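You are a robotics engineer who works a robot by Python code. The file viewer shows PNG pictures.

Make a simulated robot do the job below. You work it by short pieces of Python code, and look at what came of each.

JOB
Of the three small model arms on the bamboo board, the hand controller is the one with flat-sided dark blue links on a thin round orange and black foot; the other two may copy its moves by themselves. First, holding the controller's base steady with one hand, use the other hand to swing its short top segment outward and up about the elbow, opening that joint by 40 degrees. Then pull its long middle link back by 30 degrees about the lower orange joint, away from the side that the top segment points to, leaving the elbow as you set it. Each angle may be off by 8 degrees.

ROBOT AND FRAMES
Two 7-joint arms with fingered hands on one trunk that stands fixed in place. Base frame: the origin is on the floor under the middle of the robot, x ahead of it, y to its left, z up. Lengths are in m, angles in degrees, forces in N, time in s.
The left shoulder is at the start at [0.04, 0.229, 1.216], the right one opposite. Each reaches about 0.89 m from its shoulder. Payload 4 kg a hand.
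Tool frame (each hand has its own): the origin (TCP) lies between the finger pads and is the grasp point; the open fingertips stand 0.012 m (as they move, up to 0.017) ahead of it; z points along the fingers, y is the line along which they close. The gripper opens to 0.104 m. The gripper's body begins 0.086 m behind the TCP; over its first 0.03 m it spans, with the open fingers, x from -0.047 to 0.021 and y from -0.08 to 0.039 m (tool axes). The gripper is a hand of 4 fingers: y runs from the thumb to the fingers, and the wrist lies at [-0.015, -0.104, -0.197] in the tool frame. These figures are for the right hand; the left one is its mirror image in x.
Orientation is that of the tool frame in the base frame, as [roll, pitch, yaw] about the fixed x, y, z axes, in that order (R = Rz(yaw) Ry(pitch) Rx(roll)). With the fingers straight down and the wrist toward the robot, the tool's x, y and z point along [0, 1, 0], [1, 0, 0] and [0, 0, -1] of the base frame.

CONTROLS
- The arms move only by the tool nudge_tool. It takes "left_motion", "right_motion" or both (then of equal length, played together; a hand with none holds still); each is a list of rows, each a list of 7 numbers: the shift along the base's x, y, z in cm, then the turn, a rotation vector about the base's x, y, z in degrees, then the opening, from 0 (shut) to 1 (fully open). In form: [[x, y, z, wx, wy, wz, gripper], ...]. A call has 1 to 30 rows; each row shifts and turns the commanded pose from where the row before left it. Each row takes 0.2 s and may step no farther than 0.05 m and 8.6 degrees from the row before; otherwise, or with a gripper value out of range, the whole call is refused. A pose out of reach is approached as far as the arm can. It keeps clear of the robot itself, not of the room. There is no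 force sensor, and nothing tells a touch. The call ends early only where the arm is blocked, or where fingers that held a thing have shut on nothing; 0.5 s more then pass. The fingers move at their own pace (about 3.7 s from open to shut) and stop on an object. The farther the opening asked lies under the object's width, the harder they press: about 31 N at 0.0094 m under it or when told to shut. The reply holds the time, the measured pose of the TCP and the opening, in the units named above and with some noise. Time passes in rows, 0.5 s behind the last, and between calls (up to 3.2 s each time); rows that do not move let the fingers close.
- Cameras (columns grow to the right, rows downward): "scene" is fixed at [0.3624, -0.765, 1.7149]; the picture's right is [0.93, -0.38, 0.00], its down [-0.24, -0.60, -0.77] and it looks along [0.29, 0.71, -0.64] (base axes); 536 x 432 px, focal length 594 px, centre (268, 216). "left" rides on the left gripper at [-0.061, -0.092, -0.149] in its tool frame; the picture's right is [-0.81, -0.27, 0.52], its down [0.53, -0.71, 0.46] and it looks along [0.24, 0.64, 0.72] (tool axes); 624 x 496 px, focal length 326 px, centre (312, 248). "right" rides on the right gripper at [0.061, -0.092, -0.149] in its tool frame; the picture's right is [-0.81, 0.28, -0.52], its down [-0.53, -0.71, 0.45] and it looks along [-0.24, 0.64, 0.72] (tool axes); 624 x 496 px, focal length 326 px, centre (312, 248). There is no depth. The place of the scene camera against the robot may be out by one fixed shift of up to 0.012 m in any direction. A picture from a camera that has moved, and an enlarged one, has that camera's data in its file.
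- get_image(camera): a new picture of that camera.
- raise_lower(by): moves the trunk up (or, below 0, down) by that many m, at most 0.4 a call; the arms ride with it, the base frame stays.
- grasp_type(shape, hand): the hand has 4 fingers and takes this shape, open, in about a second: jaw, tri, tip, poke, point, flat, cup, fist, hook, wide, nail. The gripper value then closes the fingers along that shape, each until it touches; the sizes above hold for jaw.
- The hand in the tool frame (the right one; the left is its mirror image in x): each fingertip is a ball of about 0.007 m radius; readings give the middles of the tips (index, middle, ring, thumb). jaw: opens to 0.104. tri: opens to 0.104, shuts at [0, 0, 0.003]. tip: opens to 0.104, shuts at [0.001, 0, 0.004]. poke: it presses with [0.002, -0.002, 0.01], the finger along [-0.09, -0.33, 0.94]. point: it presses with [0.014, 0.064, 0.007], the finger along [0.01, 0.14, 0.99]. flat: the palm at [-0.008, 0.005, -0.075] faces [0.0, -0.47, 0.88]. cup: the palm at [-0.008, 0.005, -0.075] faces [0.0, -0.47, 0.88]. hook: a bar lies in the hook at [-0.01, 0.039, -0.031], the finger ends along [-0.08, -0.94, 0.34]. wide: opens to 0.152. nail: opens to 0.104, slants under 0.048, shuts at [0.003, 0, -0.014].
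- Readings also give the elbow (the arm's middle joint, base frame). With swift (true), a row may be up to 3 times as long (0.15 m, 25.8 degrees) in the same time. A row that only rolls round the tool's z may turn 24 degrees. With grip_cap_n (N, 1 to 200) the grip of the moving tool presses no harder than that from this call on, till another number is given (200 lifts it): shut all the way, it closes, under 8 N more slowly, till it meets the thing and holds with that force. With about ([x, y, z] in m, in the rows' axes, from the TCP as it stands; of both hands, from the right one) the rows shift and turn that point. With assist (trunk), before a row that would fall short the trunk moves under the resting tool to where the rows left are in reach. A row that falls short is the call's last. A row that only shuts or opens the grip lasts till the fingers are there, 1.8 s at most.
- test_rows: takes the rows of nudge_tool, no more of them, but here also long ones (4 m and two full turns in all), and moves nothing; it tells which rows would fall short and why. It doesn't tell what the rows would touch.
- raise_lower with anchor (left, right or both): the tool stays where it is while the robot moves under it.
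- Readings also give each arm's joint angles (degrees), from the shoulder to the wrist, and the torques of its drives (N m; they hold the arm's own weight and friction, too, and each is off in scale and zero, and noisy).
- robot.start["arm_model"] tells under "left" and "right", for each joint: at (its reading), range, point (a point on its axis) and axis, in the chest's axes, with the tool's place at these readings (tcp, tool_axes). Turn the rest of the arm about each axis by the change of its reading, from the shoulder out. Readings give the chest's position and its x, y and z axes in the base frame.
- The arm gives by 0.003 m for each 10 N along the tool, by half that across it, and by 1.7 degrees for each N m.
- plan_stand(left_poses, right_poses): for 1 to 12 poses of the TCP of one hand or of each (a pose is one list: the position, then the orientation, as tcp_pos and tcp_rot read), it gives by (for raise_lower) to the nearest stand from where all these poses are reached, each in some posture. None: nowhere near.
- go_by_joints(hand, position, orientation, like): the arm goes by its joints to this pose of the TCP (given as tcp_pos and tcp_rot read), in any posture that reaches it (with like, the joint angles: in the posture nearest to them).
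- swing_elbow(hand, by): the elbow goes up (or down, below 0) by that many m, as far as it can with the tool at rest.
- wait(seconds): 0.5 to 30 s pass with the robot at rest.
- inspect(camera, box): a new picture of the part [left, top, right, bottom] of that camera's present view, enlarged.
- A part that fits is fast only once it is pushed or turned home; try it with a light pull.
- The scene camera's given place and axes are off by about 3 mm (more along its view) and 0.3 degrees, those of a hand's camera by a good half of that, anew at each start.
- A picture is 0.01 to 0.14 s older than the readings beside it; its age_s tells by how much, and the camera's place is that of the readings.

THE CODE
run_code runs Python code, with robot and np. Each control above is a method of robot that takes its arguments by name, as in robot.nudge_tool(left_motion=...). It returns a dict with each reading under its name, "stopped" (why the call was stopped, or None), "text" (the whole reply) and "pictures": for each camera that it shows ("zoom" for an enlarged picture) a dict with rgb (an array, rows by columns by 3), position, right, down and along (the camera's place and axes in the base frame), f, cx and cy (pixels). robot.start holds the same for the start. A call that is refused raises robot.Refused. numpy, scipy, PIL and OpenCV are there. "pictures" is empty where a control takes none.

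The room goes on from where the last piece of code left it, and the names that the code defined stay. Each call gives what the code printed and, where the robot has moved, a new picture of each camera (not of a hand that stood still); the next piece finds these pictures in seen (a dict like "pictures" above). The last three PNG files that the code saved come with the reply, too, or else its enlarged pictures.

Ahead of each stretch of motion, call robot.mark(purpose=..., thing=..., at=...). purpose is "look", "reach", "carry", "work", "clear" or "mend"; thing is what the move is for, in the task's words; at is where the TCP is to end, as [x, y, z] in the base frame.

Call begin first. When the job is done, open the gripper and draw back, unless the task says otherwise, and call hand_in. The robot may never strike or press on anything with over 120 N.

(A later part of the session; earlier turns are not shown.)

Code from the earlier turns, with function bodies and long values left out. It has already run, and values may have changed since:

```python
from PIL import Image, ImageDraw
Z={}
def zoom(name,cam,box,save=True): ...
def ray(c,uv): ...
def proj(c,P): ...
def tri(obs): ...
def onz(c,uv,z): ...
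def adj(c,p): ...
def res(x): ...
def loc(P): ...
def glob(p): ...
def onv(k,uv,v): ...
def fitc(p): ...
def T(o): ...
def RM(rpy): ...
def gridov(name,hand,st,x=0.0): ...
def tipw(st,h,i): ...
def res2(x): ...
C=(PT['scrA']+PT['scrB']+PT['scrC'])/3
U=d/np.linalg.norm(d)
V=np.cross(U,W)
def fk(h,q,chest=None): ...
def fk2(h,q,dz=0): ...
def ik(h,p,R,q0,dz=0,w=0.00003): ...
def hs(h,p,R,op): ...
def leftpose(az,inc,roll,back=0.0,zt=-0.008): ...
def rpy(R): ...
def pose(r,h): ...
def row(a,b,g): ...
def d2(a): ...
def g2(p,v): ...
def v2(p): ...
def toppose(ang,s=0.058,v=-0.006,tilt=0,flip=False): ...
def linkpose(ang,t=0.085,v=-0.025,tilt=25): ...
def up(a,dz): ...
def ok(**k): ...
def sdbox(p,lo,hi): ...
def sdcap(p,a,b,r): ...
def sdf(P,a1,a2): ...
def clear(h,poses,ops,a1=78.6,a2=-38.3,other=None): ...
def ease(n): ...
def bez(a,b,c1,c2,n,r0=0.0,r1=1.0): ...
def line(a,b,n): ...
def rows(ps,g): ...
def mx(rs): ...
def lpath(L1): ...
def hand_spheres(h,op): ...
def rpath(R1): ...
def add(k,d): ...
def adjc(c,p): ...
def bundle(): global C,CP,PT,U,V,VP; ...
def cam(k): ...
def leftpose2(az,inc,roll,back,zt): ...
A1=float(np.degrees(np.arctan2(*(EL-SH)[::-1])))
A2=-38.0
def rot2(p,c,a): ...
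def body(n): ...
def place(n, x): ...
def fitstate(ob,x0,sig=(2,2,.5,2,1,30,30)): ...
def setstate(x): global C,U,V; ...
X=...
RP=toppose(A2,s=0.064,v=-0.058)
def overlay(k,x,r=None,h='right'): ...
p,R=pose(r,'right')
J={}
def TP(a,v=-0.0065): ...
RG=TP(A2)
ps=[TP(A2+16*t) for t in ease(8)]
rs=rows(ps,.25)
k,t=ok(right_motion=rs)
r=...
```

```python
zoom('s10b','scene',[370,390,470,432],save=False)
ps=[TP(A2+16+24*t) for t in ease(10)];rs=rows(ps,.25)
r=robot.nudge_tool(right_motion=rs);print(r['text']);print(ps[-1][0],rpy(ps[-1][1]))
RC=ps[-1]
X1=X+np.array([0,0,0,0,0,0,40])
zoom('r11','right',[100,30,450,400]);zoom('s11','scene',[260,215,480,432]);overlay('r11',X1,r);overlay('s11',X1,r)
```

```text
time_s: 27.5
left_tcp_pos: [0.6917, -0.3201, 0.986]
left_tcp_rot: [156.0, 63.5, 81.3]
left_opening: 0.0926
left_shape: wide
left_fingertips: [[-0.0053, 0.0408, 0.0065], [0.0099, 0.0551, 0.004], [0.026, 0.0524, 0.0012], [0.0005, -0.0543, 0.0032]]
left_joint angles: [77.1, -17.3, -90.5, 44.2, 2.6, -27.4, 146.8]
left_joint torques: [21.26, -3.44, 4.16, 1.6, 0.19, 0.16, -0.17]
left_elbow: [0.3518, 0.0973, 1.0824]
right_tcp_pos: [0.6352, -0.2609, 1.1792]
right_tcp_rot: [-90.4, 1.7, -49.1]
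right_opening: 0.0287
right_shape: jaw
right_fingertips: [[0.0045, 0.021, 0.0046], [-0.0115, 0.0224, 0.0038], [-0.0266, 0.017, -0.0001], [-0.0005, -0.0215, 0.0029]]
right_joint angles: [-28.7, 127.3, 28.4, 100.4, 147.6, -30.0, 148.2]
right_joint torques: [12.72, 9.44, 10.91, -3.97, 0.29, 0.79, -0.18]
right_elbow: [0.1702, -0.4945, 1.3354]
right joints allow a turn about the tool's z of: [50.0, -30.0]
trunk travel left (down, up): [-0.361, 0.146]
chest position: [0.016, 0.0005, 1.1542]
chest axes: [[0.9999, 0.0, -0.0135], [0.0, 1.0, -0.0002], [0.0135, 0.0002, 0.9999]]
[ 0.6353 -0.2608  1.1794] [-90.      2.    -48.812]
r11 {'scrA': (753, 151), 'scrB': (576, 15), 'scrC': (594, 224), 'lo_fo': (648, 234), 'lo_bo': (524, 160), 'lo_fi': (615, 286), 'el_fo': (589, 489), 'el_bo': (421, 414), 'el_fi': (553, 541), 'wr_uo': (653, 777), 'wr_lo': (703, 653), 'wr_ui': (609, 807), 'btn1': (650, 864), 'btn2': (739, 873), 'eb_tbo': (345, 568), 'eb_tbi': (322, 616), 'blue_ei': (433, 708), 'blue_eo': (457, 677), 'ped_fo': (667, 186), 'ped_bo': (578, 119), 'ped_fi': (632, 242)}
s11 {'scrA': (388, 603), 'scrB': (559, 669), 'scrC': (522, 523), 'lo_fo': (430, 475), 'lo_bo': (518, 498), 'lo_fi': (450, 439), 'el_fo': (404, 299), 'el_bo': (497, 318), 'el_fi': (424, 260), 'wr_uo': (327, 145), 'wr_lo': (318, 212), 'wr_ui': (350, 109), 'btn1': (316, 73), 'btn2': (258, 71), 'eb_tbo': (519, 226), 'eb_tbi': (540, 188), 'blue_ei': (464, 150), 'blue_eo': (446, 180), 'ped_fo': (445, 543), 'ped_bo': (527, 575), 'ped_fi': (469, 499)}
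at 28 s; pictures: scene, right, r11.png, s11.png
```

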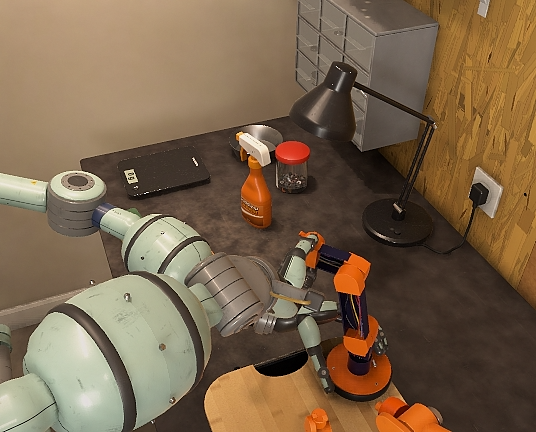

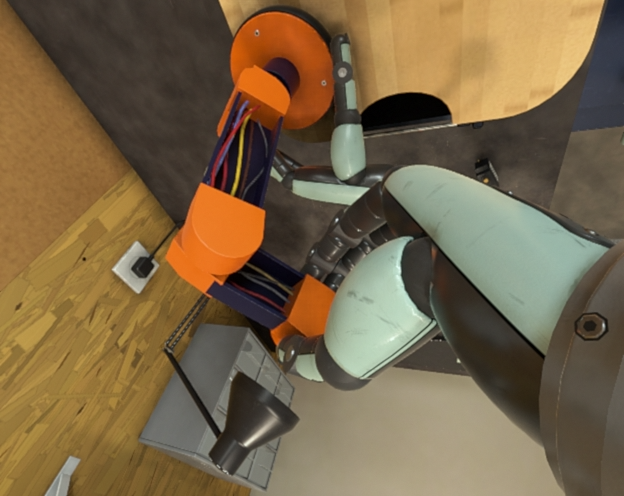

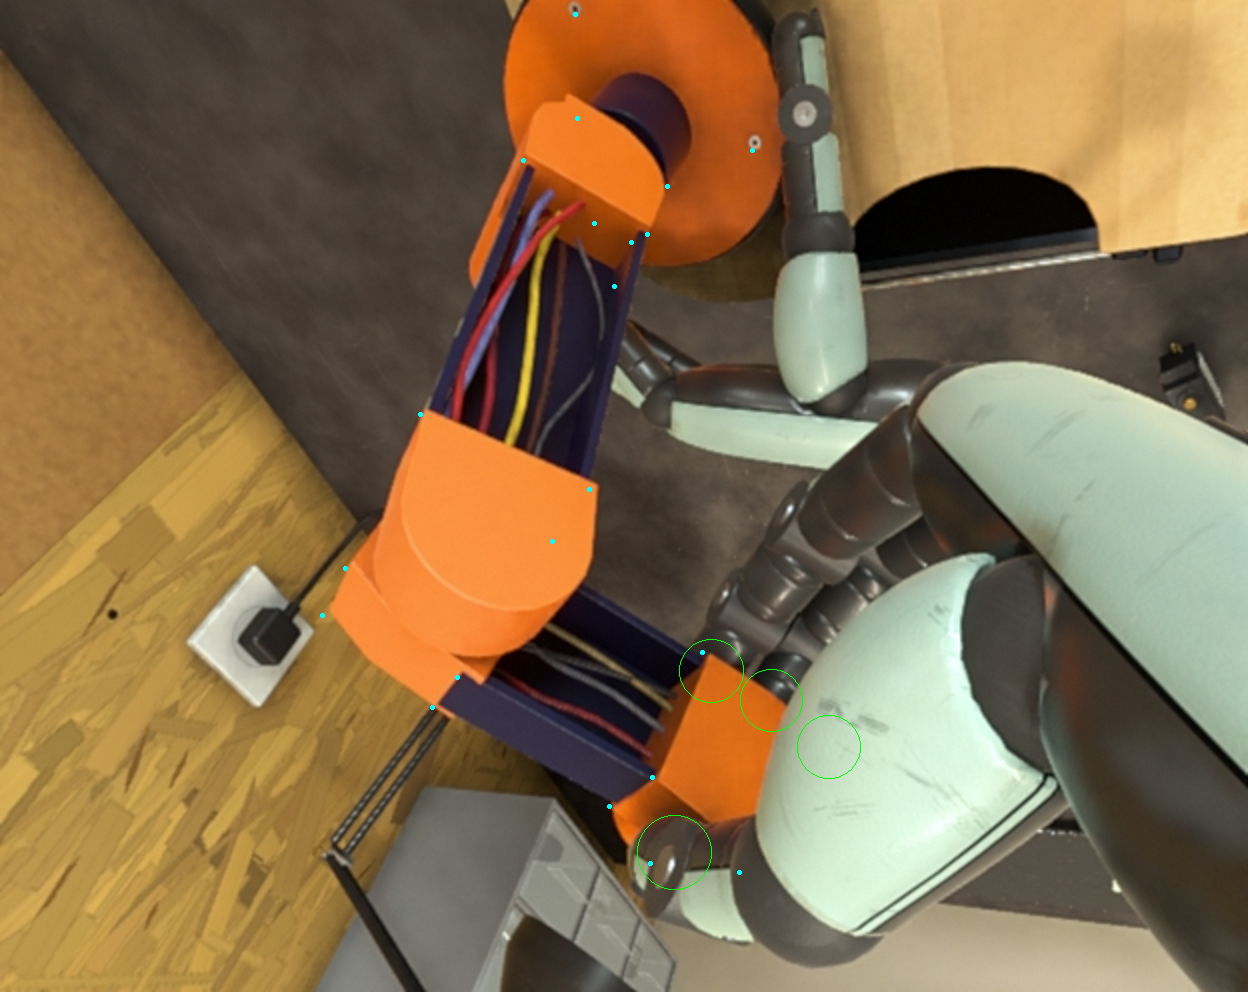

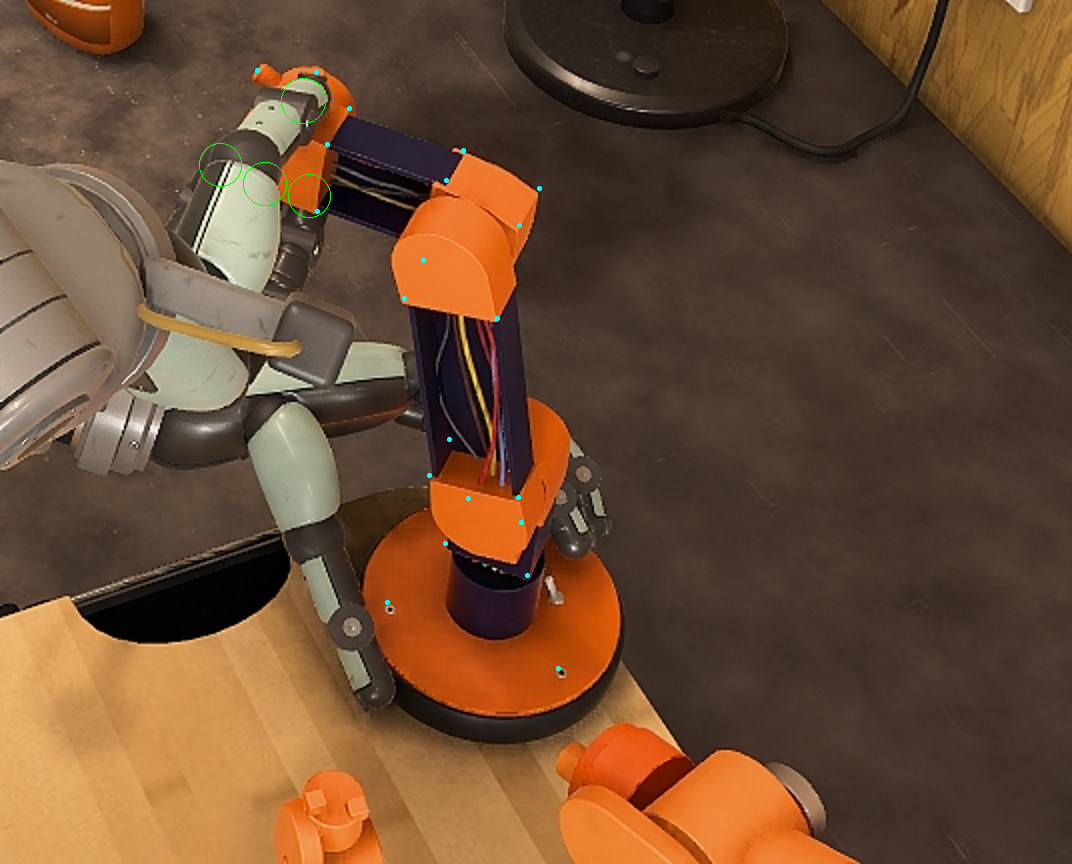

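```python
X1=fitstate({'r11':{'scrA':(755,142),'scrB':(575,8),'el_fo':(598,485),'el_bo':(427,409),'wr_lo':(710,655),'wr_uo':(660,777),'wr_ui':(613,806),'eb_tbi':(331,610)},'s11':{'scrA':(390,609),'scrB':(561,673),'el_fo':(405,301),'el_bo':(497,320),'lo_fo':(432,480),'eb_tbi':(538,190)}},X1);
zoom('s12','scene',[290,385,450,432]);zoom('l12','left',[424,0,624,496])
Image.fromarray(np.asarray(Z['s10b']['rgb']).astype(np.uint8)).save('s10b.png')
```

```text
state [ 0.89 -2.25  0.07  1.03 -0.79 -1.02 41.75] resid mm [-0.9  0.5 -0.6  0.1 -0.4 -0.3 -0.1  0.2 -0.1 -0.4 -0.4  0.1  0.2  0.2 -0.5  0.1 -0.2 -0.4 -0.  -0.1 -1.2  0.6 -0.9  0.4 -0.5  0.1 -0.5  0.8]
at 28 s; pictures: s12.png, l12.png, s10b.png
```

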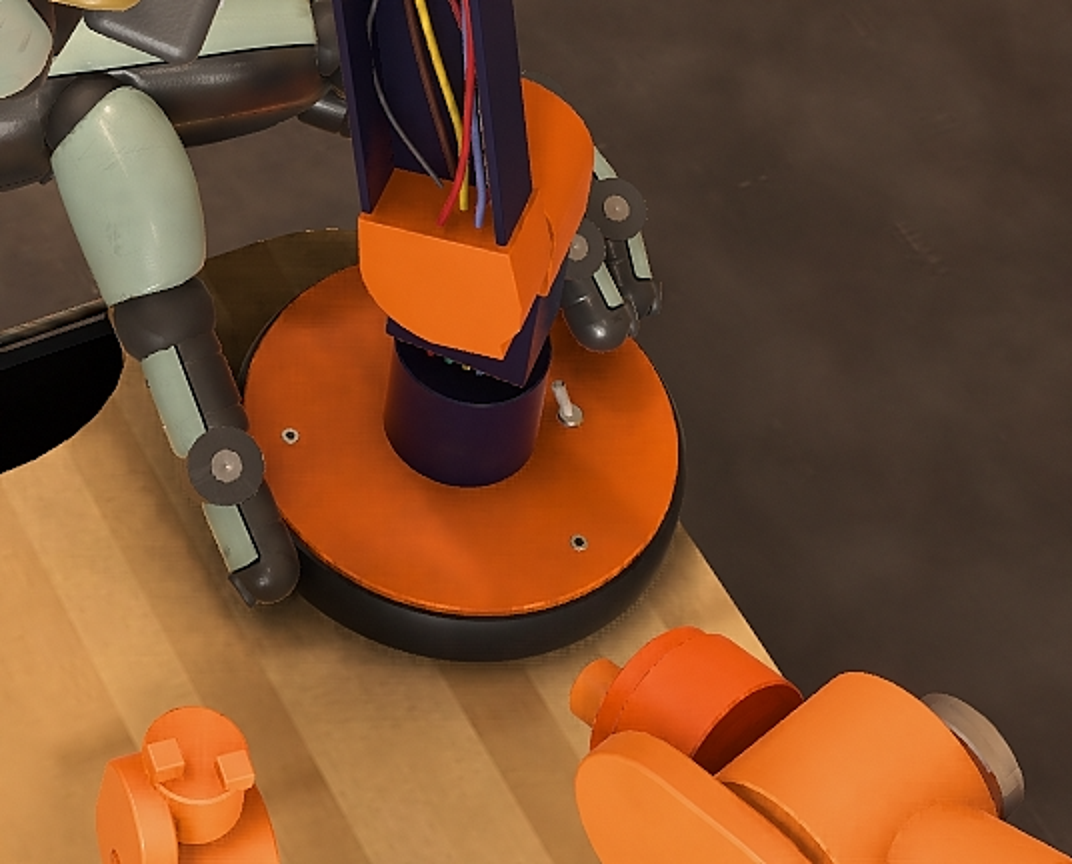

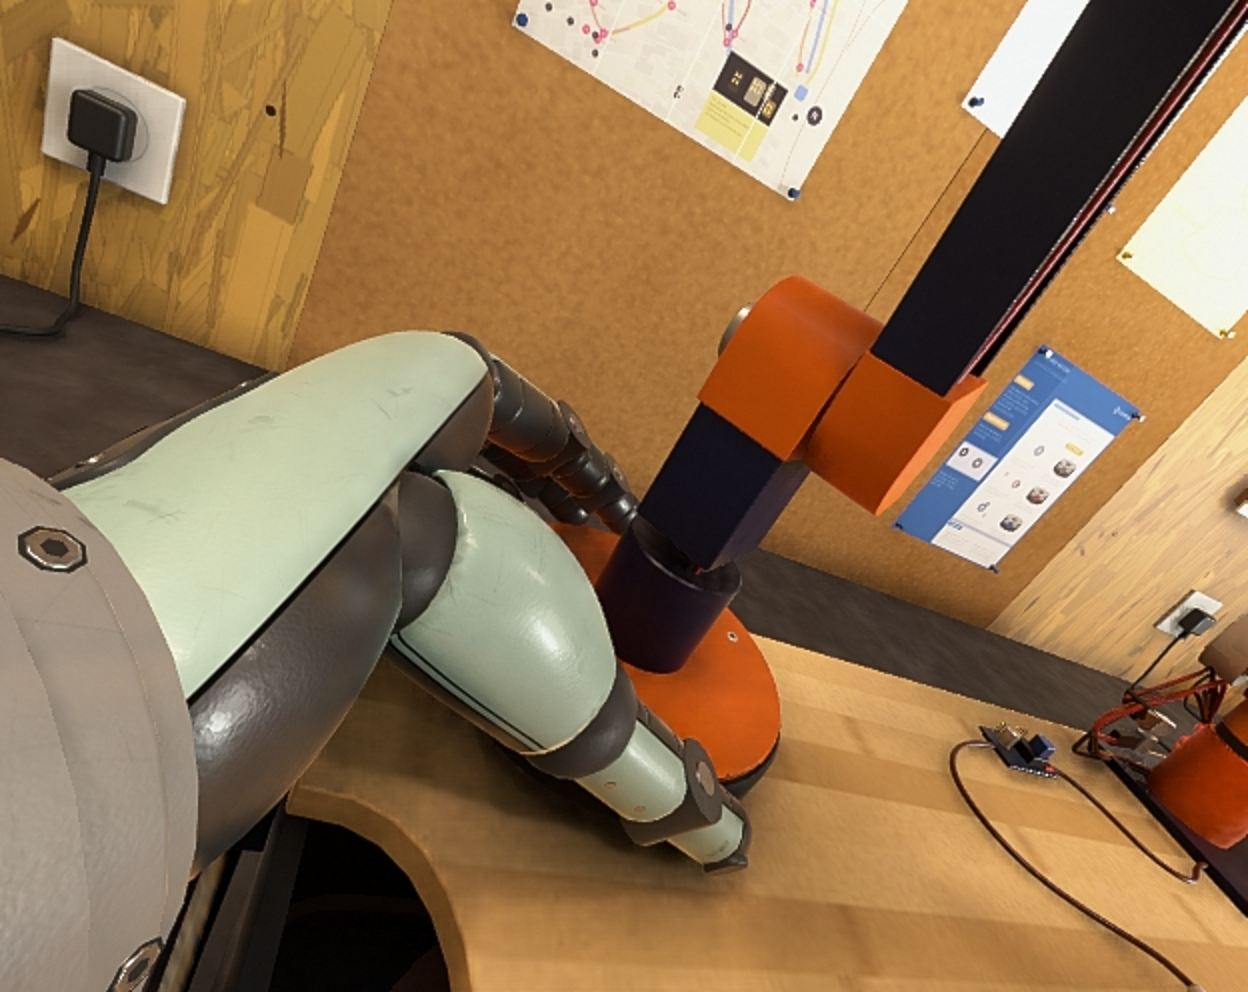

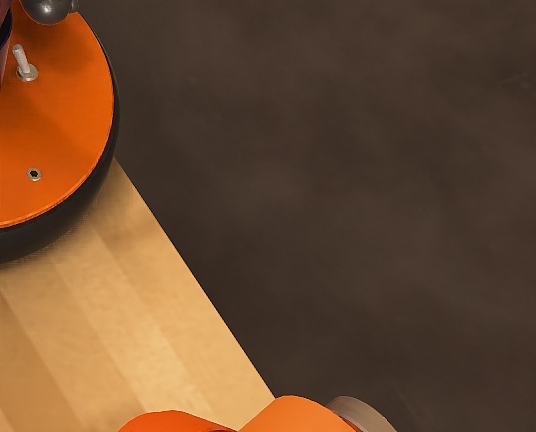

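```python
c4=dict(cam('r4'));c4.update(f=325.6,cx=312,cy=248)
for n,a,b in[('cap',(833,193),(357,180)),('red',(695,290),(331,197)),('arm2jaw',(524,258),(307,184))]:
    P,e=tri([(cam('r3'),np.array(a)/2),(c4,np.array(b))]);print(n,P,e,'depth',(P-Z['r3']['position'])@Z['r3']['along'])
print(Z['r3']['f'],Z['s12']['f'])
for z in (1.12,1.15,1.18,1.21,1.24):
    P=onz(cam('s12'),np.array((975,750))/2,z);Q=onz(cam('s12'),np.array((585,690))/2,z);S=onz(cam('s12'),np.array((690,640))/2,z)
    print(z,'cap',P,(P-Z['s12']['position'])@Z['s12']['along'],'tip',Q,loc(Q),'red',S,loc(S))
for z in (1.14,1.155,1.17,1.185):
    P=onz(cam('s12'),np.array((162,752))/2,z);Q=onz(cam('s12'),np.array((236,762))/2,z);print(z,P,Q,np.linalg.norm(P-Q),loc((P+Q)/2))
a=T({'s3':(688,673),'r3':(505,270)})[0];b=T({'s3':(752,675),'r3':(543,247)})[0];print(a,b,np.linalg.norm(a-b))
import os;print(os.listdir('.'))
```

```text
cap [ 0.6703 -0.5148  1.1099] [array([1.2, 1.5]), array([-0.4, -0.5])] depth 0.5426888552146962
red [ 0.6597 -0.5028  1.0621] [array([0.2, 0.3]), array([-0. , -0.1])] depth 0.5675158560530994
arm2jaw [ 0.5566 -0.443   1.1399] [array([-0.2, -0. ]), array([0.1, 0. ])] depth 0.4300453379879502
1009.4 1988.1
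1.12 cap [ 0.6826 -0.4958  1.12  ] 0.6655339300354565 tip [ 0.6279 -0.4613  1.12  ] [-0.0607 -0.1441  0.1368] red [ 0.6495 -0.4597  1.12  ] [-0.0737 -0.1268  0.1368]
1.15 cap [ 0.6668 -0.5094  1.15  ] 0.6320989515907843 tip [ 0.6149 -0.4766  1.15  ] [-0.0636 -0.164   0.1668] red [ 0.6354 -0.475   1.15  ] [-0.076  -0.1475  0.1668]
1.18 cap [ 0.651  -0.5229  1.18  ] 0.598663973146112 tip [ 0.6018 -0.4918  1.18  ] [-0.0665 -0.1838  0.1968] red [ 0.6213 -0.4904  1.18  ] [-0.0782 -0.1682  0.1968]
1.21 cap [ 0.6352 -0.5365  1.21  ] 0.5652289947014396 tip [ 0.5888 -0.5071  1.21  ] [-0.0695 -0.2037  0.2268] red [ 0.6071 -0.5057  1.21  ] [-0.0805 -0.189   0.2268]
1.24 cap [ 0.6194 -0.55    1.24  ] 0.5317940162567673 tip [ 0.5758 -0.5224  1.24  ] [-0.0724 -0.2236  0.2568] red [ 0.593  -0.5211  1.24  ] [-0.0828 -0.2097  0.2568]
1.14 [ 0.5502 -0.4555  1.14  ] [ 0.5604 -0.4616  1.14  ] 0.01195978337921092 [-0.0108 -0.1969  0.1568]
1.155 [ 0.5454 -0.4635  1.155 ] [ 0.5554 -0.4695  1.155 ] 0.011648843223319829 [-0.0136 -0.2058  0.1718]
1.17 [ 0.5407 -0.4716  1.17  ] [ 0.5505 -0.4774  1.17  ] 0.011337903067428861 [-0.0164 -0.2147  0.1868]
1.185 [ 0.536  -0.4797  1.185 ] [ 0.5455 -0.4853  1.185 ] 0.011026962911537893 [-0.0193 -0.2236  0.2018]
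[ 0.5438 -0.4392  1.1475] [ 0.5543 -0.4441  1.1483] 0.011567775529759258
['s10.png', 'l1.png', 's3.png', 's10b.png', 'r3.png', 's5.png', 'now.json', 'sR.png', '.link', 'r1.png', 'r8.png', 's6.png', 'l2.png', '.new', 'l6.png', 'l3.png', '.mark', 'r6.png', 's11.png', 's8.png', '.shown', 's2.png', 's1.png', 'r7.png', 'r5.png', 's9.png', 'printed.txt', 'l4.png', 'r4.png', 'r9.png', 'r2.png', 'pics', 'l5.png', 'l12.png', 'sL.png', 'r10.png', 'r11.png', 's12.png']
at 28 s; pictures: none, as the robot has not moved
```

```python
setstate(X1);a1=A1+X1[5];a2=A2+X1[5]+X1[6]
ARM2=[((.553,-.492,.965),(.553,-.492,.97),.05),((.543,-.495,1.0),(.53,-.49,1.11),.025),((.53,-.49,1.11),(.55,-.465,1.15),.02)]
ARM3=[((.68,-.63,1.0),(.66,-.58,1.17),.04),((.66,-.58,1.17),(.625,-.51,1.17),.035),((.63,-.485,1.14),(.605,-.505,1.19),.025)]
def hand_spheres(h,op):
    t=op/2+0.0075;k=t-0.059
    ch={'thumb':[((0,-.032,-.098),.014),((0,-.040-.2*k,-.073),.017),((0,-.047-.3*k,-.048),.012),((0,-.057-.58*k,-.016),.01),((0,-t,.002),.008)],
    'index':[((.013,.027,-.072),.010),((.010,.046+.15*k,-.034),.010),((.008,.054+.52*k,-.009),.009),((.006,t,.004),.0075)],
    'middle':[((-.011,.03,-.072),.010),((-.011,.06+.3*k,-.038),.010),((-.011,.065+.65*k,-.011),.009),((-.011,t,.004),.0075)],
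    'ring':[((-.035,.027,-.076),.010),((-.032,.055+.3*k,-.04),.010),((-.03,.061+.65*k,-.014),.009),((-.028,t,0),.0075)],
    'palmA':[((.005,.015,-.088),.019),((.003,-.06,-.138),.021)],
    'palmB':[((-.030,.015,-.088),.019),((-.028,-.06,-.138),.021)],
    'palmC':[((-.013,.015,-.088),.02),((-.013,-.06,-.138),.022)],
    'wrist':[((-.015,-.07,-.15),.04),((-.015,-.104,-.197),.05)],
    'cam':[((.061,-.092,-.149),.02),((.064,-.105,-.163),.025)]}
    out=[];lab=[]
    for n,c in ch.items():
        for (a,ra),(b,rb) in zip(c[:-1],c[1:]):
            m=max(2,int(np.linalg.norm(np.subtract(a,b))/.006))
            for f in np.linspace(0,1,m): out.append(np.r_[np.array(a)*(1-f)+np.array(b)*f,ra*(1-f)+rb*f]);lab.append(n)
    out=np.array(out)
    if h=='left': out[:,0]*=-1
    return out,np.array(lab)
def KP(a,v=-0.0255): return linkpose(a,t=0.079,v=v,tilt=30)
KPRE=KP(a1);KPRE=(KPRE[0]-0.038*KPRE[1][:,2],KPRE[1])
tp=bez(RC,KPRE,RC[0]-0.075*V,KPRE[0]-0.03*KPRE[1][:,2]+0.015*U,26,0.2,1.0)
rs=rows(tp,np.r_[[.5]*6,np.linspace(.5,.58,20)])
LH=('left',*pose(r,'left'),.093)
print(mx(rs),clear('right',tp,np.r_[[.052]*7,np.linspace(.052,.06,20)],a1=a1,a2=a2,other=LH))
print([min(v[0] for k,v in clear('right',[a],[.056],a1=a1,a2=a2).items() if k in('top','link','knob')) for a in tp])
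print(clear('right',line(KPRE,KP(a1),6),[.058]*7,a1=a1,a2=a2,other=LH))
an=np.linspace(0,31,9);print(clear('right',[KP(a1+a) for a in an],[.03]*9,a1=a1+an,a2=a2+an,other=LH))
print(ok(right_motion=rs+rows([KPRE,KP(a1),KP(a1+16),KP(a1+34)],.5)))
```

```text
(np.float64(0.7180588093021331), np.float64(7.749877650359886)) {'foot': (145, 'ring', 14), 'ped': (73, 'index', 0), 'toggle': (159, 'ring', 19), 'link': (22, 'index', 24), 'top': (9, 'thumb', 0), 'knob': (8, 'middle', 0), 'board': (153, 'middle', 8), 'arm2': (22, 'palmB', 19), 'arm3': (39, 'ring', 22), 'hand': (30, 'ring', 0)}
[9, 10, 11, 11, 12, 14, 18, 23, 29, 29, 27, 27, 28, 29, 31, 32, 32, 31, 30, 28, 26, 25, 24, 22, 21, 21, 20]
{'foot': (138, 'ring', 6), 'ped': (44, 'ring', 6), 'toggle': (130, 'ring', 6), 'link': (13, 'index', 3), 'top': (20, 'index', 5), 'knob': (40, 'thumb', 6), 'board': (157, 'ring', 6), 'arm2': (28, 'palmB', 0), 'arm3': (40, 'ring', 0), 'hand': (79, 'thumb', 5)}
{'foot': (121, 'ring', 8), 'ped': (35, 'ring', 7), 'toggle': (115, 'ring', 8), 'link': (-2, 'thumb', 0), 'top': (9, 'index', 0), 'knob': (44, 'thumb', 0), 'board': (140, 'ring', 8), 'arm2': (30, 'palmB', 8), 'arm3': (11, 'palmB', 8), 'hand': (87, 'thumb', 0)}
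(True, 'every row is in reach')
at 28 s; pictures: scene
```

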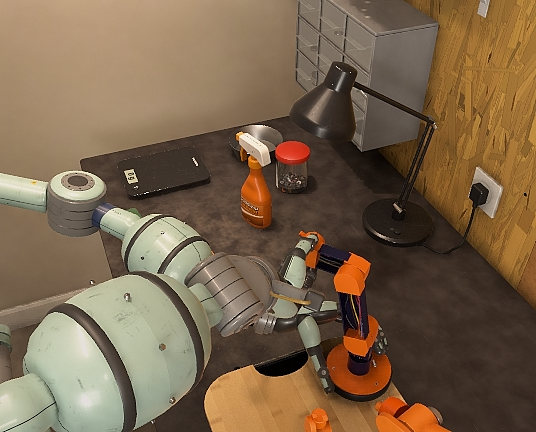

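```python
def KP(a,v=-0.025): return linkpose(a,t=0.078,v=v,tilt=37)
KPRE=KP(a1);KPRE=(KPRE[0]-0.038*KPRE[1][:,2],KPRE[1])
tp=bez(RC,KPRE,RC[0]-0.075*V,KPRE[0]-0.03*KPRE[1][:,2]+0.015*U,25,0.2,1.0)
rs=rows(tp,np.r_[[.5]*6,np.linspace(.5,.56,19)])
cl=clear('right',tp,np.r_[[.052]*7,np.linspace(.052,.058,19)],a1=a1,a2=a2,other=LH)
print(mx(rs),cl)
print(clear('right',[KP(a1+a) for a in an],[.03]*9,a1=a1+an,a2=a2+an,other=LH))
k,t=ok(right_motion=rs+rows([KPRE,KP(a1),KP(a1+16),KP(a1+34)],.5));print(t)
if k and mx(rs)[1]<8.55 and min(v[0] for v in cl.values())>=7:
    robot.mark(purpose='clear',thing="the controller's short top segment",at=[float(x) for x in RC[0]])
    r=robot.nudge_tool(right_motion=[[0,0,0,0,0,0,.5]]);print(r['right_opening'],r['right_fingertips'])
    if r['right_opening']>0.046:
        robot.mark(purpose='reach',thing="the controller's long middle link",at=[float(x) for x in KP(a1)[0]])
        r=robot.nudge_tool(right_motion=rs);RC=tp[-1];print(r['text']);print(RC[0],rpy(RC[1]))
        zoom('r13','right',[0,0,624,496]);zoom('s13','scene',[260,215,480,432]);overlay('r13',X1,r);overlay('s13',X1,r)
```

```text
(np.float64(0.7288596620395728), np.float64(8.153582438470288)) {'foot': (146, 'middle', 0), 'ped': (73, 'index', 0), 'toggle': (163, 'index', 0), 'link': (19, 'index', 23), 'top': (9, 'thumb', 0), 'knob': (8, 'middle', 0), 'board': (154, 'middle', 0), 'arm2': (31, 'palmB', 18), 'arm3': (44, 'ring', 20), 'hand': (30, 'ring', 0)}
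{'foot': (122, 'ring', 8), 'ped': (37, 'ring', 7), 'toggle': (117, 'ring', 8), 'link': (-2, 'thumb', 5), 'top': (10, 'index', 0), 'knob': (44, 'thumb', 0), 'board': (142, 'ring', 8), 'arm2': (41, 'palmB', 8), 'arm3': (15, 'palmB', 8), 'hand': (87, 'thumb', 0)}
every row is in reach
0.0508 [[0.0054, 0.0329, 0.0034], [-0.011, 0.0334, 0.0042], [-0.0274, 0.0328, -0.0004], [0.0013, -0.0341, 0.003]]
time_s: 34.7
left_tcp_pos: [0.6918, -0.3198, 0.986]
left_tcp_rot: [156.2, 63.5, 81.4]
left_opening: 0.091
left_shape: wide
left_fingertips: [[-0.0058, 0.0467, 0.0043], [0.0106, 0.0536, 0.0039], [0.028, 0.053, 0.0012], [-0.0001, -0.0545, 0.003]]
left_joint angles: [77.2, -17.2, -90.5, 44.2, 2.9, -27.4, 146.7]
left_joint torques: [21.62, -4.55, 4.23, 1.49, 0.15, 0.41, -0.11]
left_elbow: [0.3518, 0.0973, 1.0824]
right_tcp_pos: [0.6383, -0.3419, 1.1666]
right_tcp_rot: [159.3, -51.4, 57.3]
right_opening: 0.0577
right_shape: jaw
right_fingertips: [[0.0058, 0.0363, 0.0047], [-0.0113, 0.0359, 0.0044], [-0.028, 0.036, -0.0001], [0.0008, -0.0371, 0.0031]]
right_joint angles: [-23.3, 124.5, 22.4, 114.9, 36.6, -39.0, 149.8]
right_joint torques: [10.18, 9.89, 10.44, -3.85, -0.61, -0.13, 0.07]
right_elbow: [0.148, -0.5053, 1.3296]
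right joints allow a turn about the tool's z of: [140.0, -60.0]
trunk travel left (down, up): [-0.361, 0.146]
chest position: [0.015, 0.0003, 1.1532]
chest axes: [[0.9999, 0.0, -0.0133], [0.0, 1.0, -0.0002], [0.0133, 0.0002, 0.9999]]
[ 0.6393 -0.3418  1.1655] [159.6601 -51.2124  57.2661]
r13 {'scrA': (652, 955), 'scrB': (689, 812), 'scrC': (565, 857), 'lo_fo': (629, 793), 'lo_bo': (652, 713), 'lo_fi': (586, 786), 'el_fo': (535, 673), 'el_bo': (573, 583), 'el_fi': (482, 668), 'wr_uo': (333, 679), 'wr_lo': (388, 774), 'wr_ui': (275, 674), 'btn1': (191, 711), 'btn2': (124, 818), 'eb_tbo': (490, 537), 'eb_tbi': (442, 538), 'blue_ei': (386, 571), 'blue_eo': (428, 570), 'ped_fo': (625, 866), 'ped_bo': (647, 800), 'ped_fi': (578, 855)}
s13 {'scrA': (389, 608), 'scrB': (561, 673), 'scrC': (522, 526), 'lo_fo': (431, 480), 'lo_bo': (519, 502), 'lo_fi': (450, 444), 'el_fo': (401, 303), 'el_bo': (494, 321), 'el_fi': (421, 264), 'wr_uo': (324, 147), 'wr_lo': (313, 213), 'wr_ui': (347, 110), 'btn1': (314, 74), 'btn2': (255, 71), 'eb_tbo': (516, 230), 'eb_tbi': (537, 192), 'blue_ei': (461, 154), 'blue_eo': (443, 184), 'ped_fo': (447, 548), 'ped_bo': (529, 580), 'ped_fi': (470, 503)}
at 35 s; pictures: scene, right, r13.png, s13.png
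```

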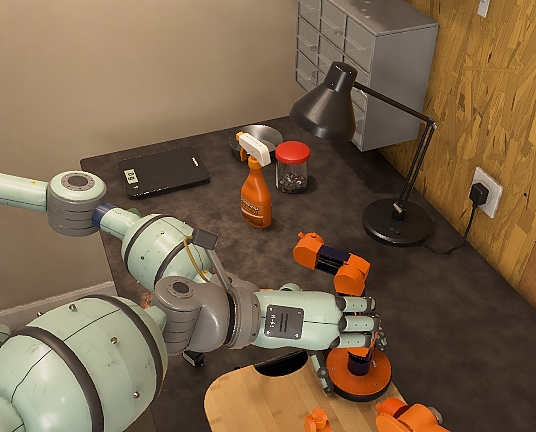

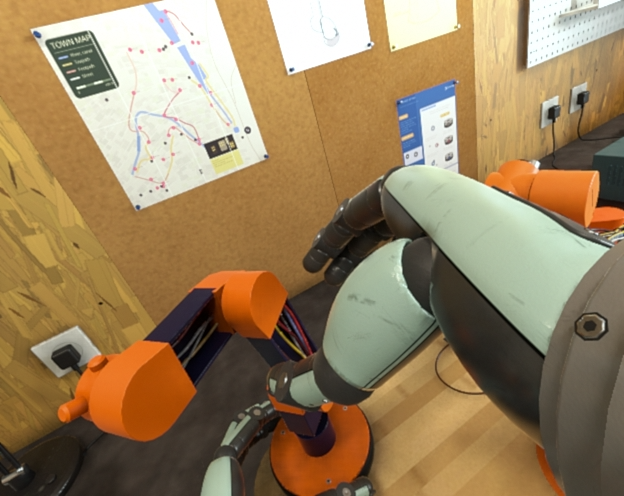

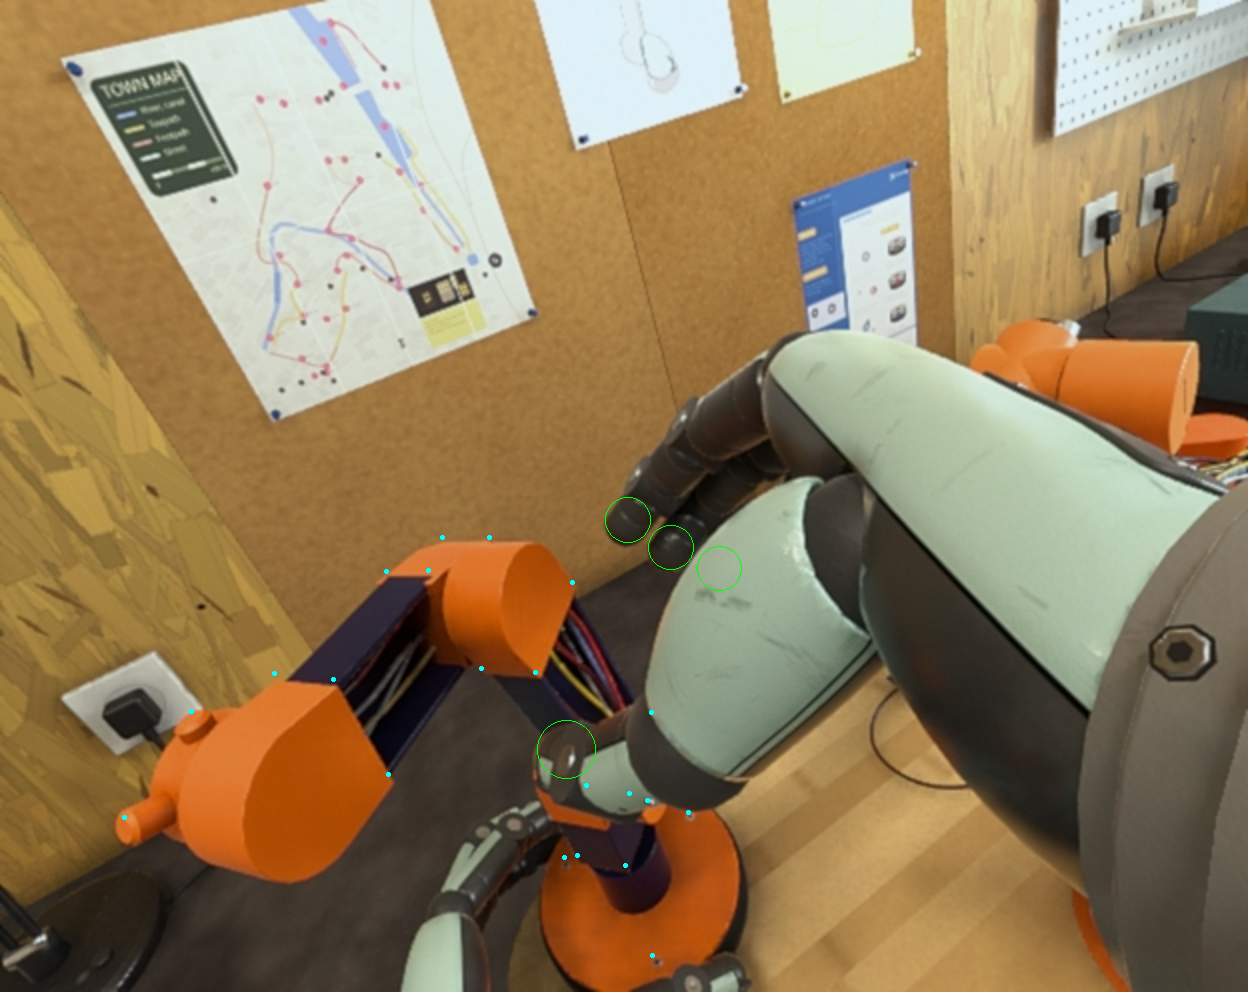

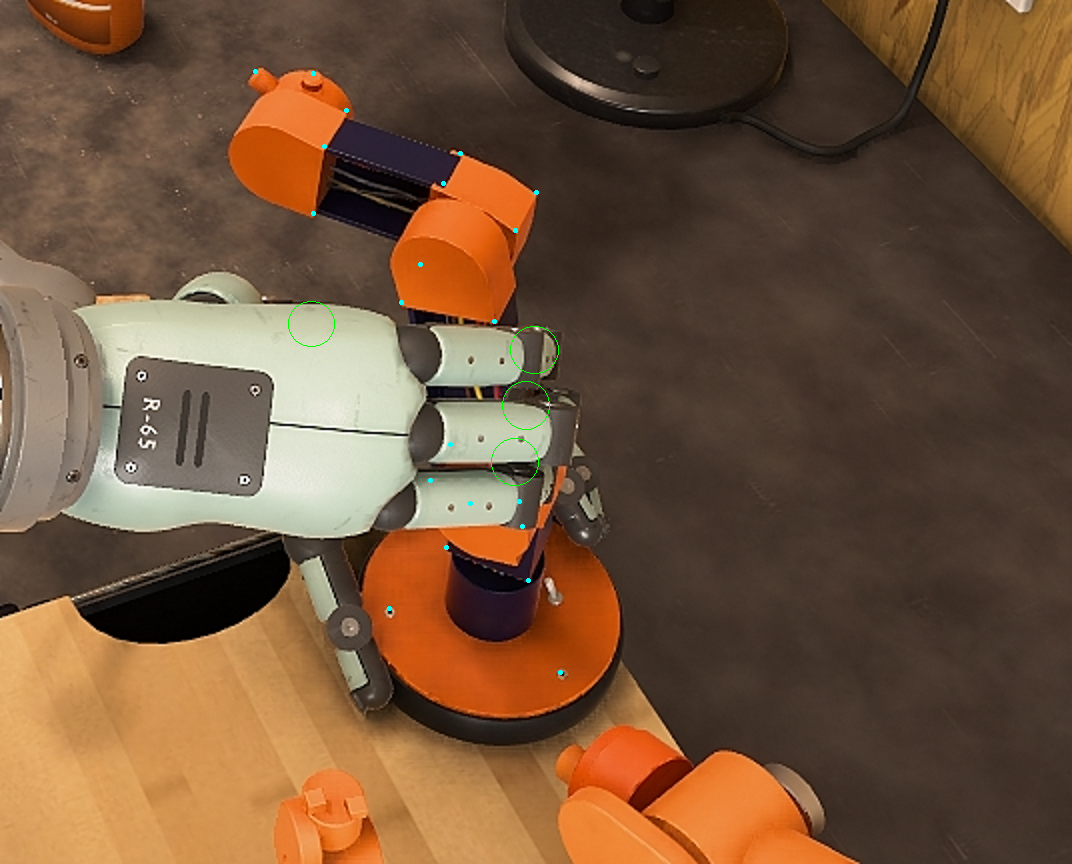

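```python
zoom('s14','scene',[305,315,415,405]);zoom('s15','scene',[280,222,390,305]);zoom('r14','right',[190,370,390,496])
for i in range(4):
    P=tipw(r,'left',i)-C;print(i,P*1000,np.hypot(*P[:2])*1000,np.degrees(np.arctan2(P[1],P[0])))
print('arm3 cap',T({'s13':(795,772),'r13':(1070,324)}))
```

```text
0 [41.3986  6.7411 14.7769] 41.94386011855289 9.248547202553086
1 [48.9971 15.8443  1.5057] 51.49521963490631 17.91977847881689
2 [ 48.8361  25.7376 -13.0719] 55.203194633887065 27.79011676148106
3 [-55.5987 -11.9042  -8.0156] 56.85878564410645 -167.91486385217988
arm3 cap (array([ 0.6406, -0.525 ,  1.1876]), [[-11.5, 14.1], [-12.4, -6.7]])
at 35 s; pictures: s14.png, s15.png, r14.png
```

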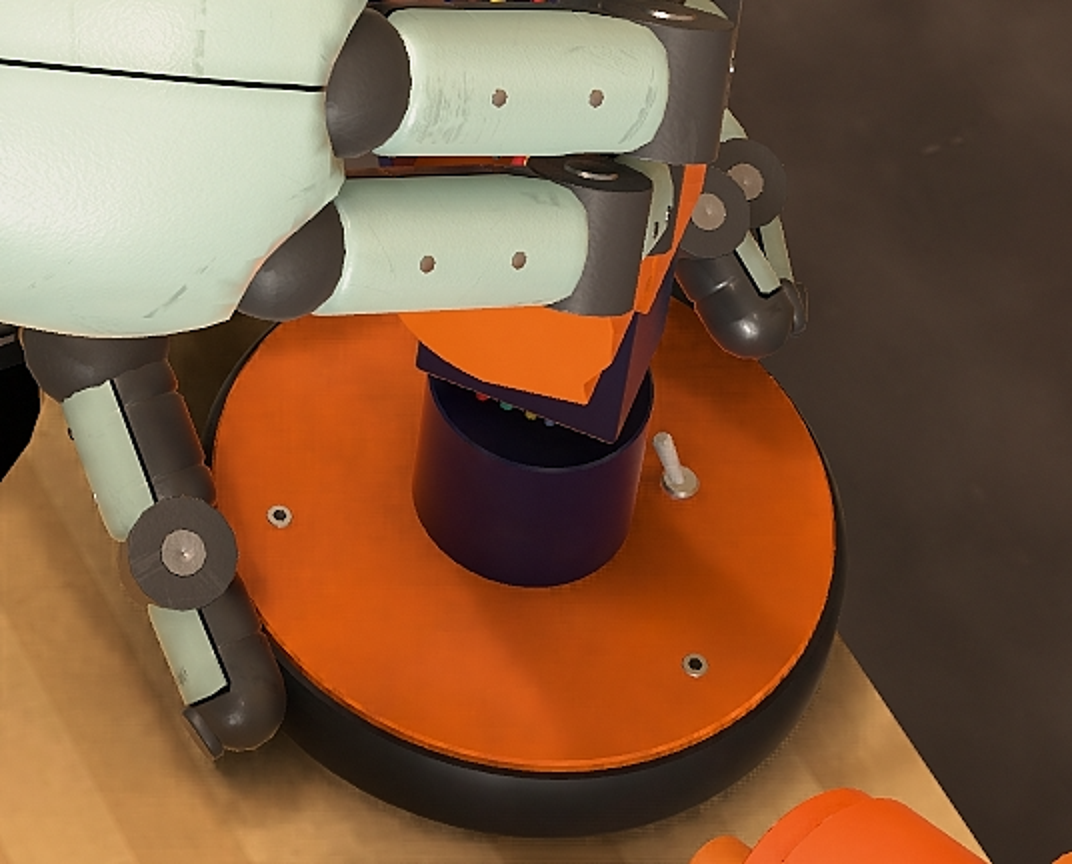

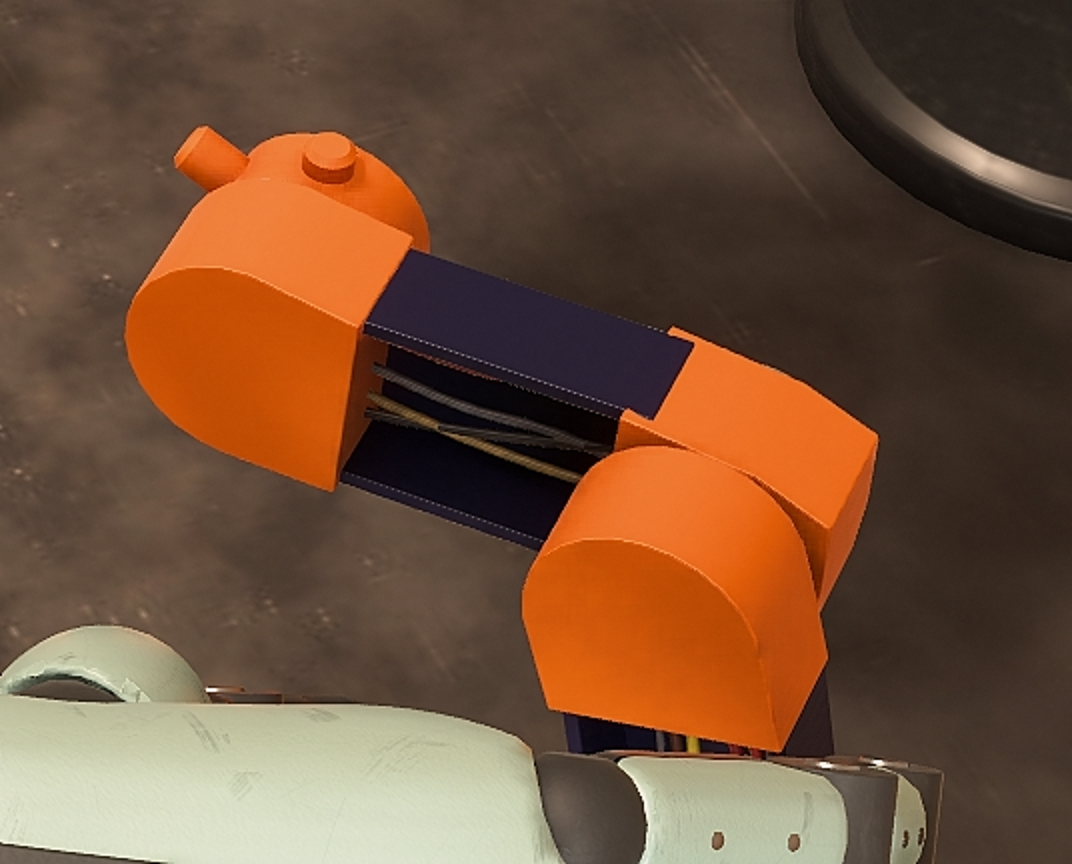

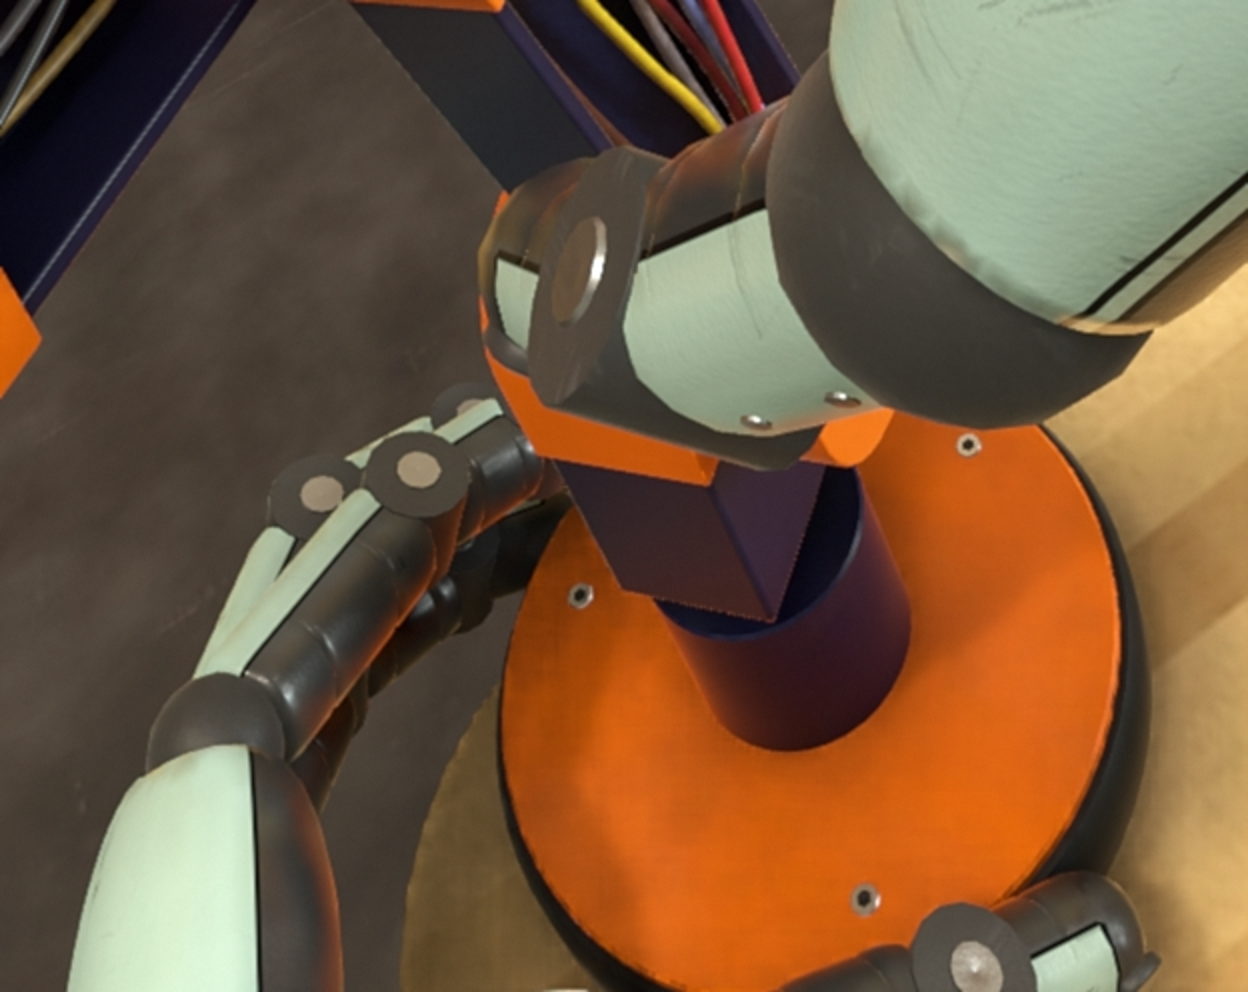

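```python
X2=fitstate({'s14':{'scrA':(279,515),'scrB':(694,664),'ped_fo':(417,366),'ped_bo':(614,442)},
's15':{'el_fo':(549,709),'el_bo':(780,751),'wr_uo':(358,324),'wr_lo':(332,490),'wr_ui':(412,235),'eb_tbo':(828,531),'eb_tbi':(878,438),'btn1':(330,150),'blue_ei':(693,344),'blue_eo':(654,418)},
'r14':{'scrA':(865,899),'scrB':(968,444),'scrC':(581,595),'ped_fo':(772,622),'ped_fi':(623,587)},
'r13':{'el_fo':(538,676),'el_bo':(575,585),'wr_uo':(335,686),'wr_lo':(392,784),'wr_ui':(277,681)}},X1)
setstate(X2);a1=A1+X2[5];a2=A2+X2[5]+X2[6]
KG=KP(a1)
ps=line(RC,KG,7);rs=rows(ps,np.linspace(.56,.48,7))
print(clear('right',ps,np.linspace(.058,.05,8),a1=a1,a2=a2,other=LH))
k,t=ok(right_motion=rs+rows([KP(a1+a) for a in np.linspace(0,33,7)],.5));print(t)
if k and abs(X2[6]-40)<3:
    robot.mark(purpose='reach',thing="the controller's long middle link",at=[float(x) for x in KG[0]])
    r=robot.nudge_tool(right_motion=rs);RC=KG;print(r['stopped'],r['right_tcp_pos'],r['right_tcp_rot'],KG[0],rpy(KG[1]))
    if r['stopped'] is None and np.linalg.norm(np.array(r['right_tcp_pos'])-KG[0])<0.003:
        r=robot.nudge_tool(right_motion=[[0,0,0,0,0,0,0.22]],left_motion=[[0,0,0,0,0,0,0.568]],grip_cap_n=16)
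    print(r['text'])
    zoom('r15','right',[0,130,460,496]);zoom('s16','scene',[260,215,480,432]);overlay('r15',X2,r);overlay('s16',X2,r)
```

```text
state [ 0.04 -1.58 -1.69  2.23 -2.   -0.46 41.02] resid mm [-1.1  0.1 -1.   0.1 -1.3  0.1 -1.3  0.3 -0.6 -0.1 -1.1  0.5 -0.1  0.6 -0.   0.1  0.1  0.5 -0.3  0.1 -0.2  0.1  0.2 -0.  -0.2  0.1 -0.7  0.  -1.3
 -1.4 -1.2 -0.6 -0.9 -1.  -0.8 -1.3 -0.6 -1.  -0.2  0.2 -0.1  0.7  0.6 -0.3  0.1 -1.6  0.6 -0.5]
{'foot': (138, 'ring', 7), 'ped': (45, 'ring', 7), 'toggle': (130, 'ring', 7), 'link': (8, 'thumb', 7), 'top': (17, 'index', 6), 'knob': (41, 'thumb', 6), 'board': (157, 'ring', 7), 'arm2': (41, 'palmB', 0), 'arm3': (46, 'ring', 0), 'hand': (81, 'thumb', 5)}
every row is in reach
None [0.6655, -0.3265, 1.1426] [160.3, -51.2, 56.5] [ 0.6651 -0.3255  1.1416] [160.5151 -51.3635  56.596 ]
time_s: 38.1
left_tcp_pos: [0.6909, -0.3205, 0.9874]
left_tcp_rot: [155.4, 63.3, 80.7]
left_opening: 0.0888
left_shape: wide
left_fingertips: [[-0.0064, 0.0342, 0.0062], [0.0099, 0.054, 0.0034], [0.0285, 0.053, 0.0012], [-0.0014, -0.0524, 0.0039]]
left_joint angles: [77.1, -17.3, -90.5, 44.3, 2.1, -27.5, 146.9]
left_joint torques: [21.11, -2.84, 4.67, 0.62, 0.07, -0.45, -0.01]
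left_elbow: [0.3531, 0.0985, 1.0819]
right_tcp_pos: [0.6648, -0.3258, 1.1417]
right_tcp_rot: [160.0, -51.2, 56.8]
right_opening: 0.0274
right_shape: jaw
right_fingertips: [[0.006, 0.02, 0.004], [-0.0106, 0.0214, 0.0036], [-0.0267, 0.016, -0.0003], [-0.0007, -0.0201, 0.0017]]
right_joint angles: [-34.4, 125.4, 30.9, 111.4, 33.7, -41.1, 151.2]
right_joint torques: [12.32, 8.75, 10.26, -3.15, -0.76, -0.17, 0.07]
right_elbow: [0.1811, -0.5052, 1.3158]
left joints allow a turn about the tool's z of: [10.0, -20.0]
right joints allow a turn about the tool's z of: [140.0, -50.0]
trunk travel left (down, up): [-0.361, 0.146]
chest position: [0.0151, -0.0004, 1.1536]
chest axes: [[0.9999, 0.0, -0.0131], [0.0, 1.0, -0.0002], [0.0131, 0.0002, 0.9999]]
r15 {'scrA': (961, 952), 'scrB': (997, 737), 'scrC': (815, 807), 'lo_fo': (939, 707), 'lo_bo': (965, 586), 'lo_fi': (869, 697), 'el_fo': (818, 508), 'el_bo': (867, 373), 'el_fi': (728, 503), 'wr_uo': (509, 506), 'wr_lo': (594, 667), 'wr_ui': (408, 501), 'btn1': (270, 560), 'btn2': (157, 737), 'eb_tbo': (737, 299), 'eb_tbi': (659, 303), 'blue_ei': (578, 346), 'blue_eo': (649, 342), 'ped_fo': (918, 819), 'ped_bo': (944, 721), 'ped_fi': (843, 803)}
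s16 {'scrA': (387, 612), 'scrB': (559, 674), 'scrC': (517, 528), 'lo_fo': (427, 483), 'lo_bo': (516, 505), 'lo_fi': (447, 447), 'el_fo': (400, 306), 'el_bo': (493, 325), 'el_fi': (420, 268), 'wr_uo': (324, 151), 'wr_lo': (313, 217), 'wr_ui': (346, 114), 'btn1': (313, 78), 'btn2': (255, 75), 'eb_tbo': (515, 234), 'eb_tbi': (536, 196), 'blue_ei': (460, 158), 'blue_eo': (443, 187), 'ped_fo': (443, 550), 'ped_bo': (525, 582), 'ped_fi': (467, 506)}
at 38 s; pictures: scene, right, r15.png, s16.png
```

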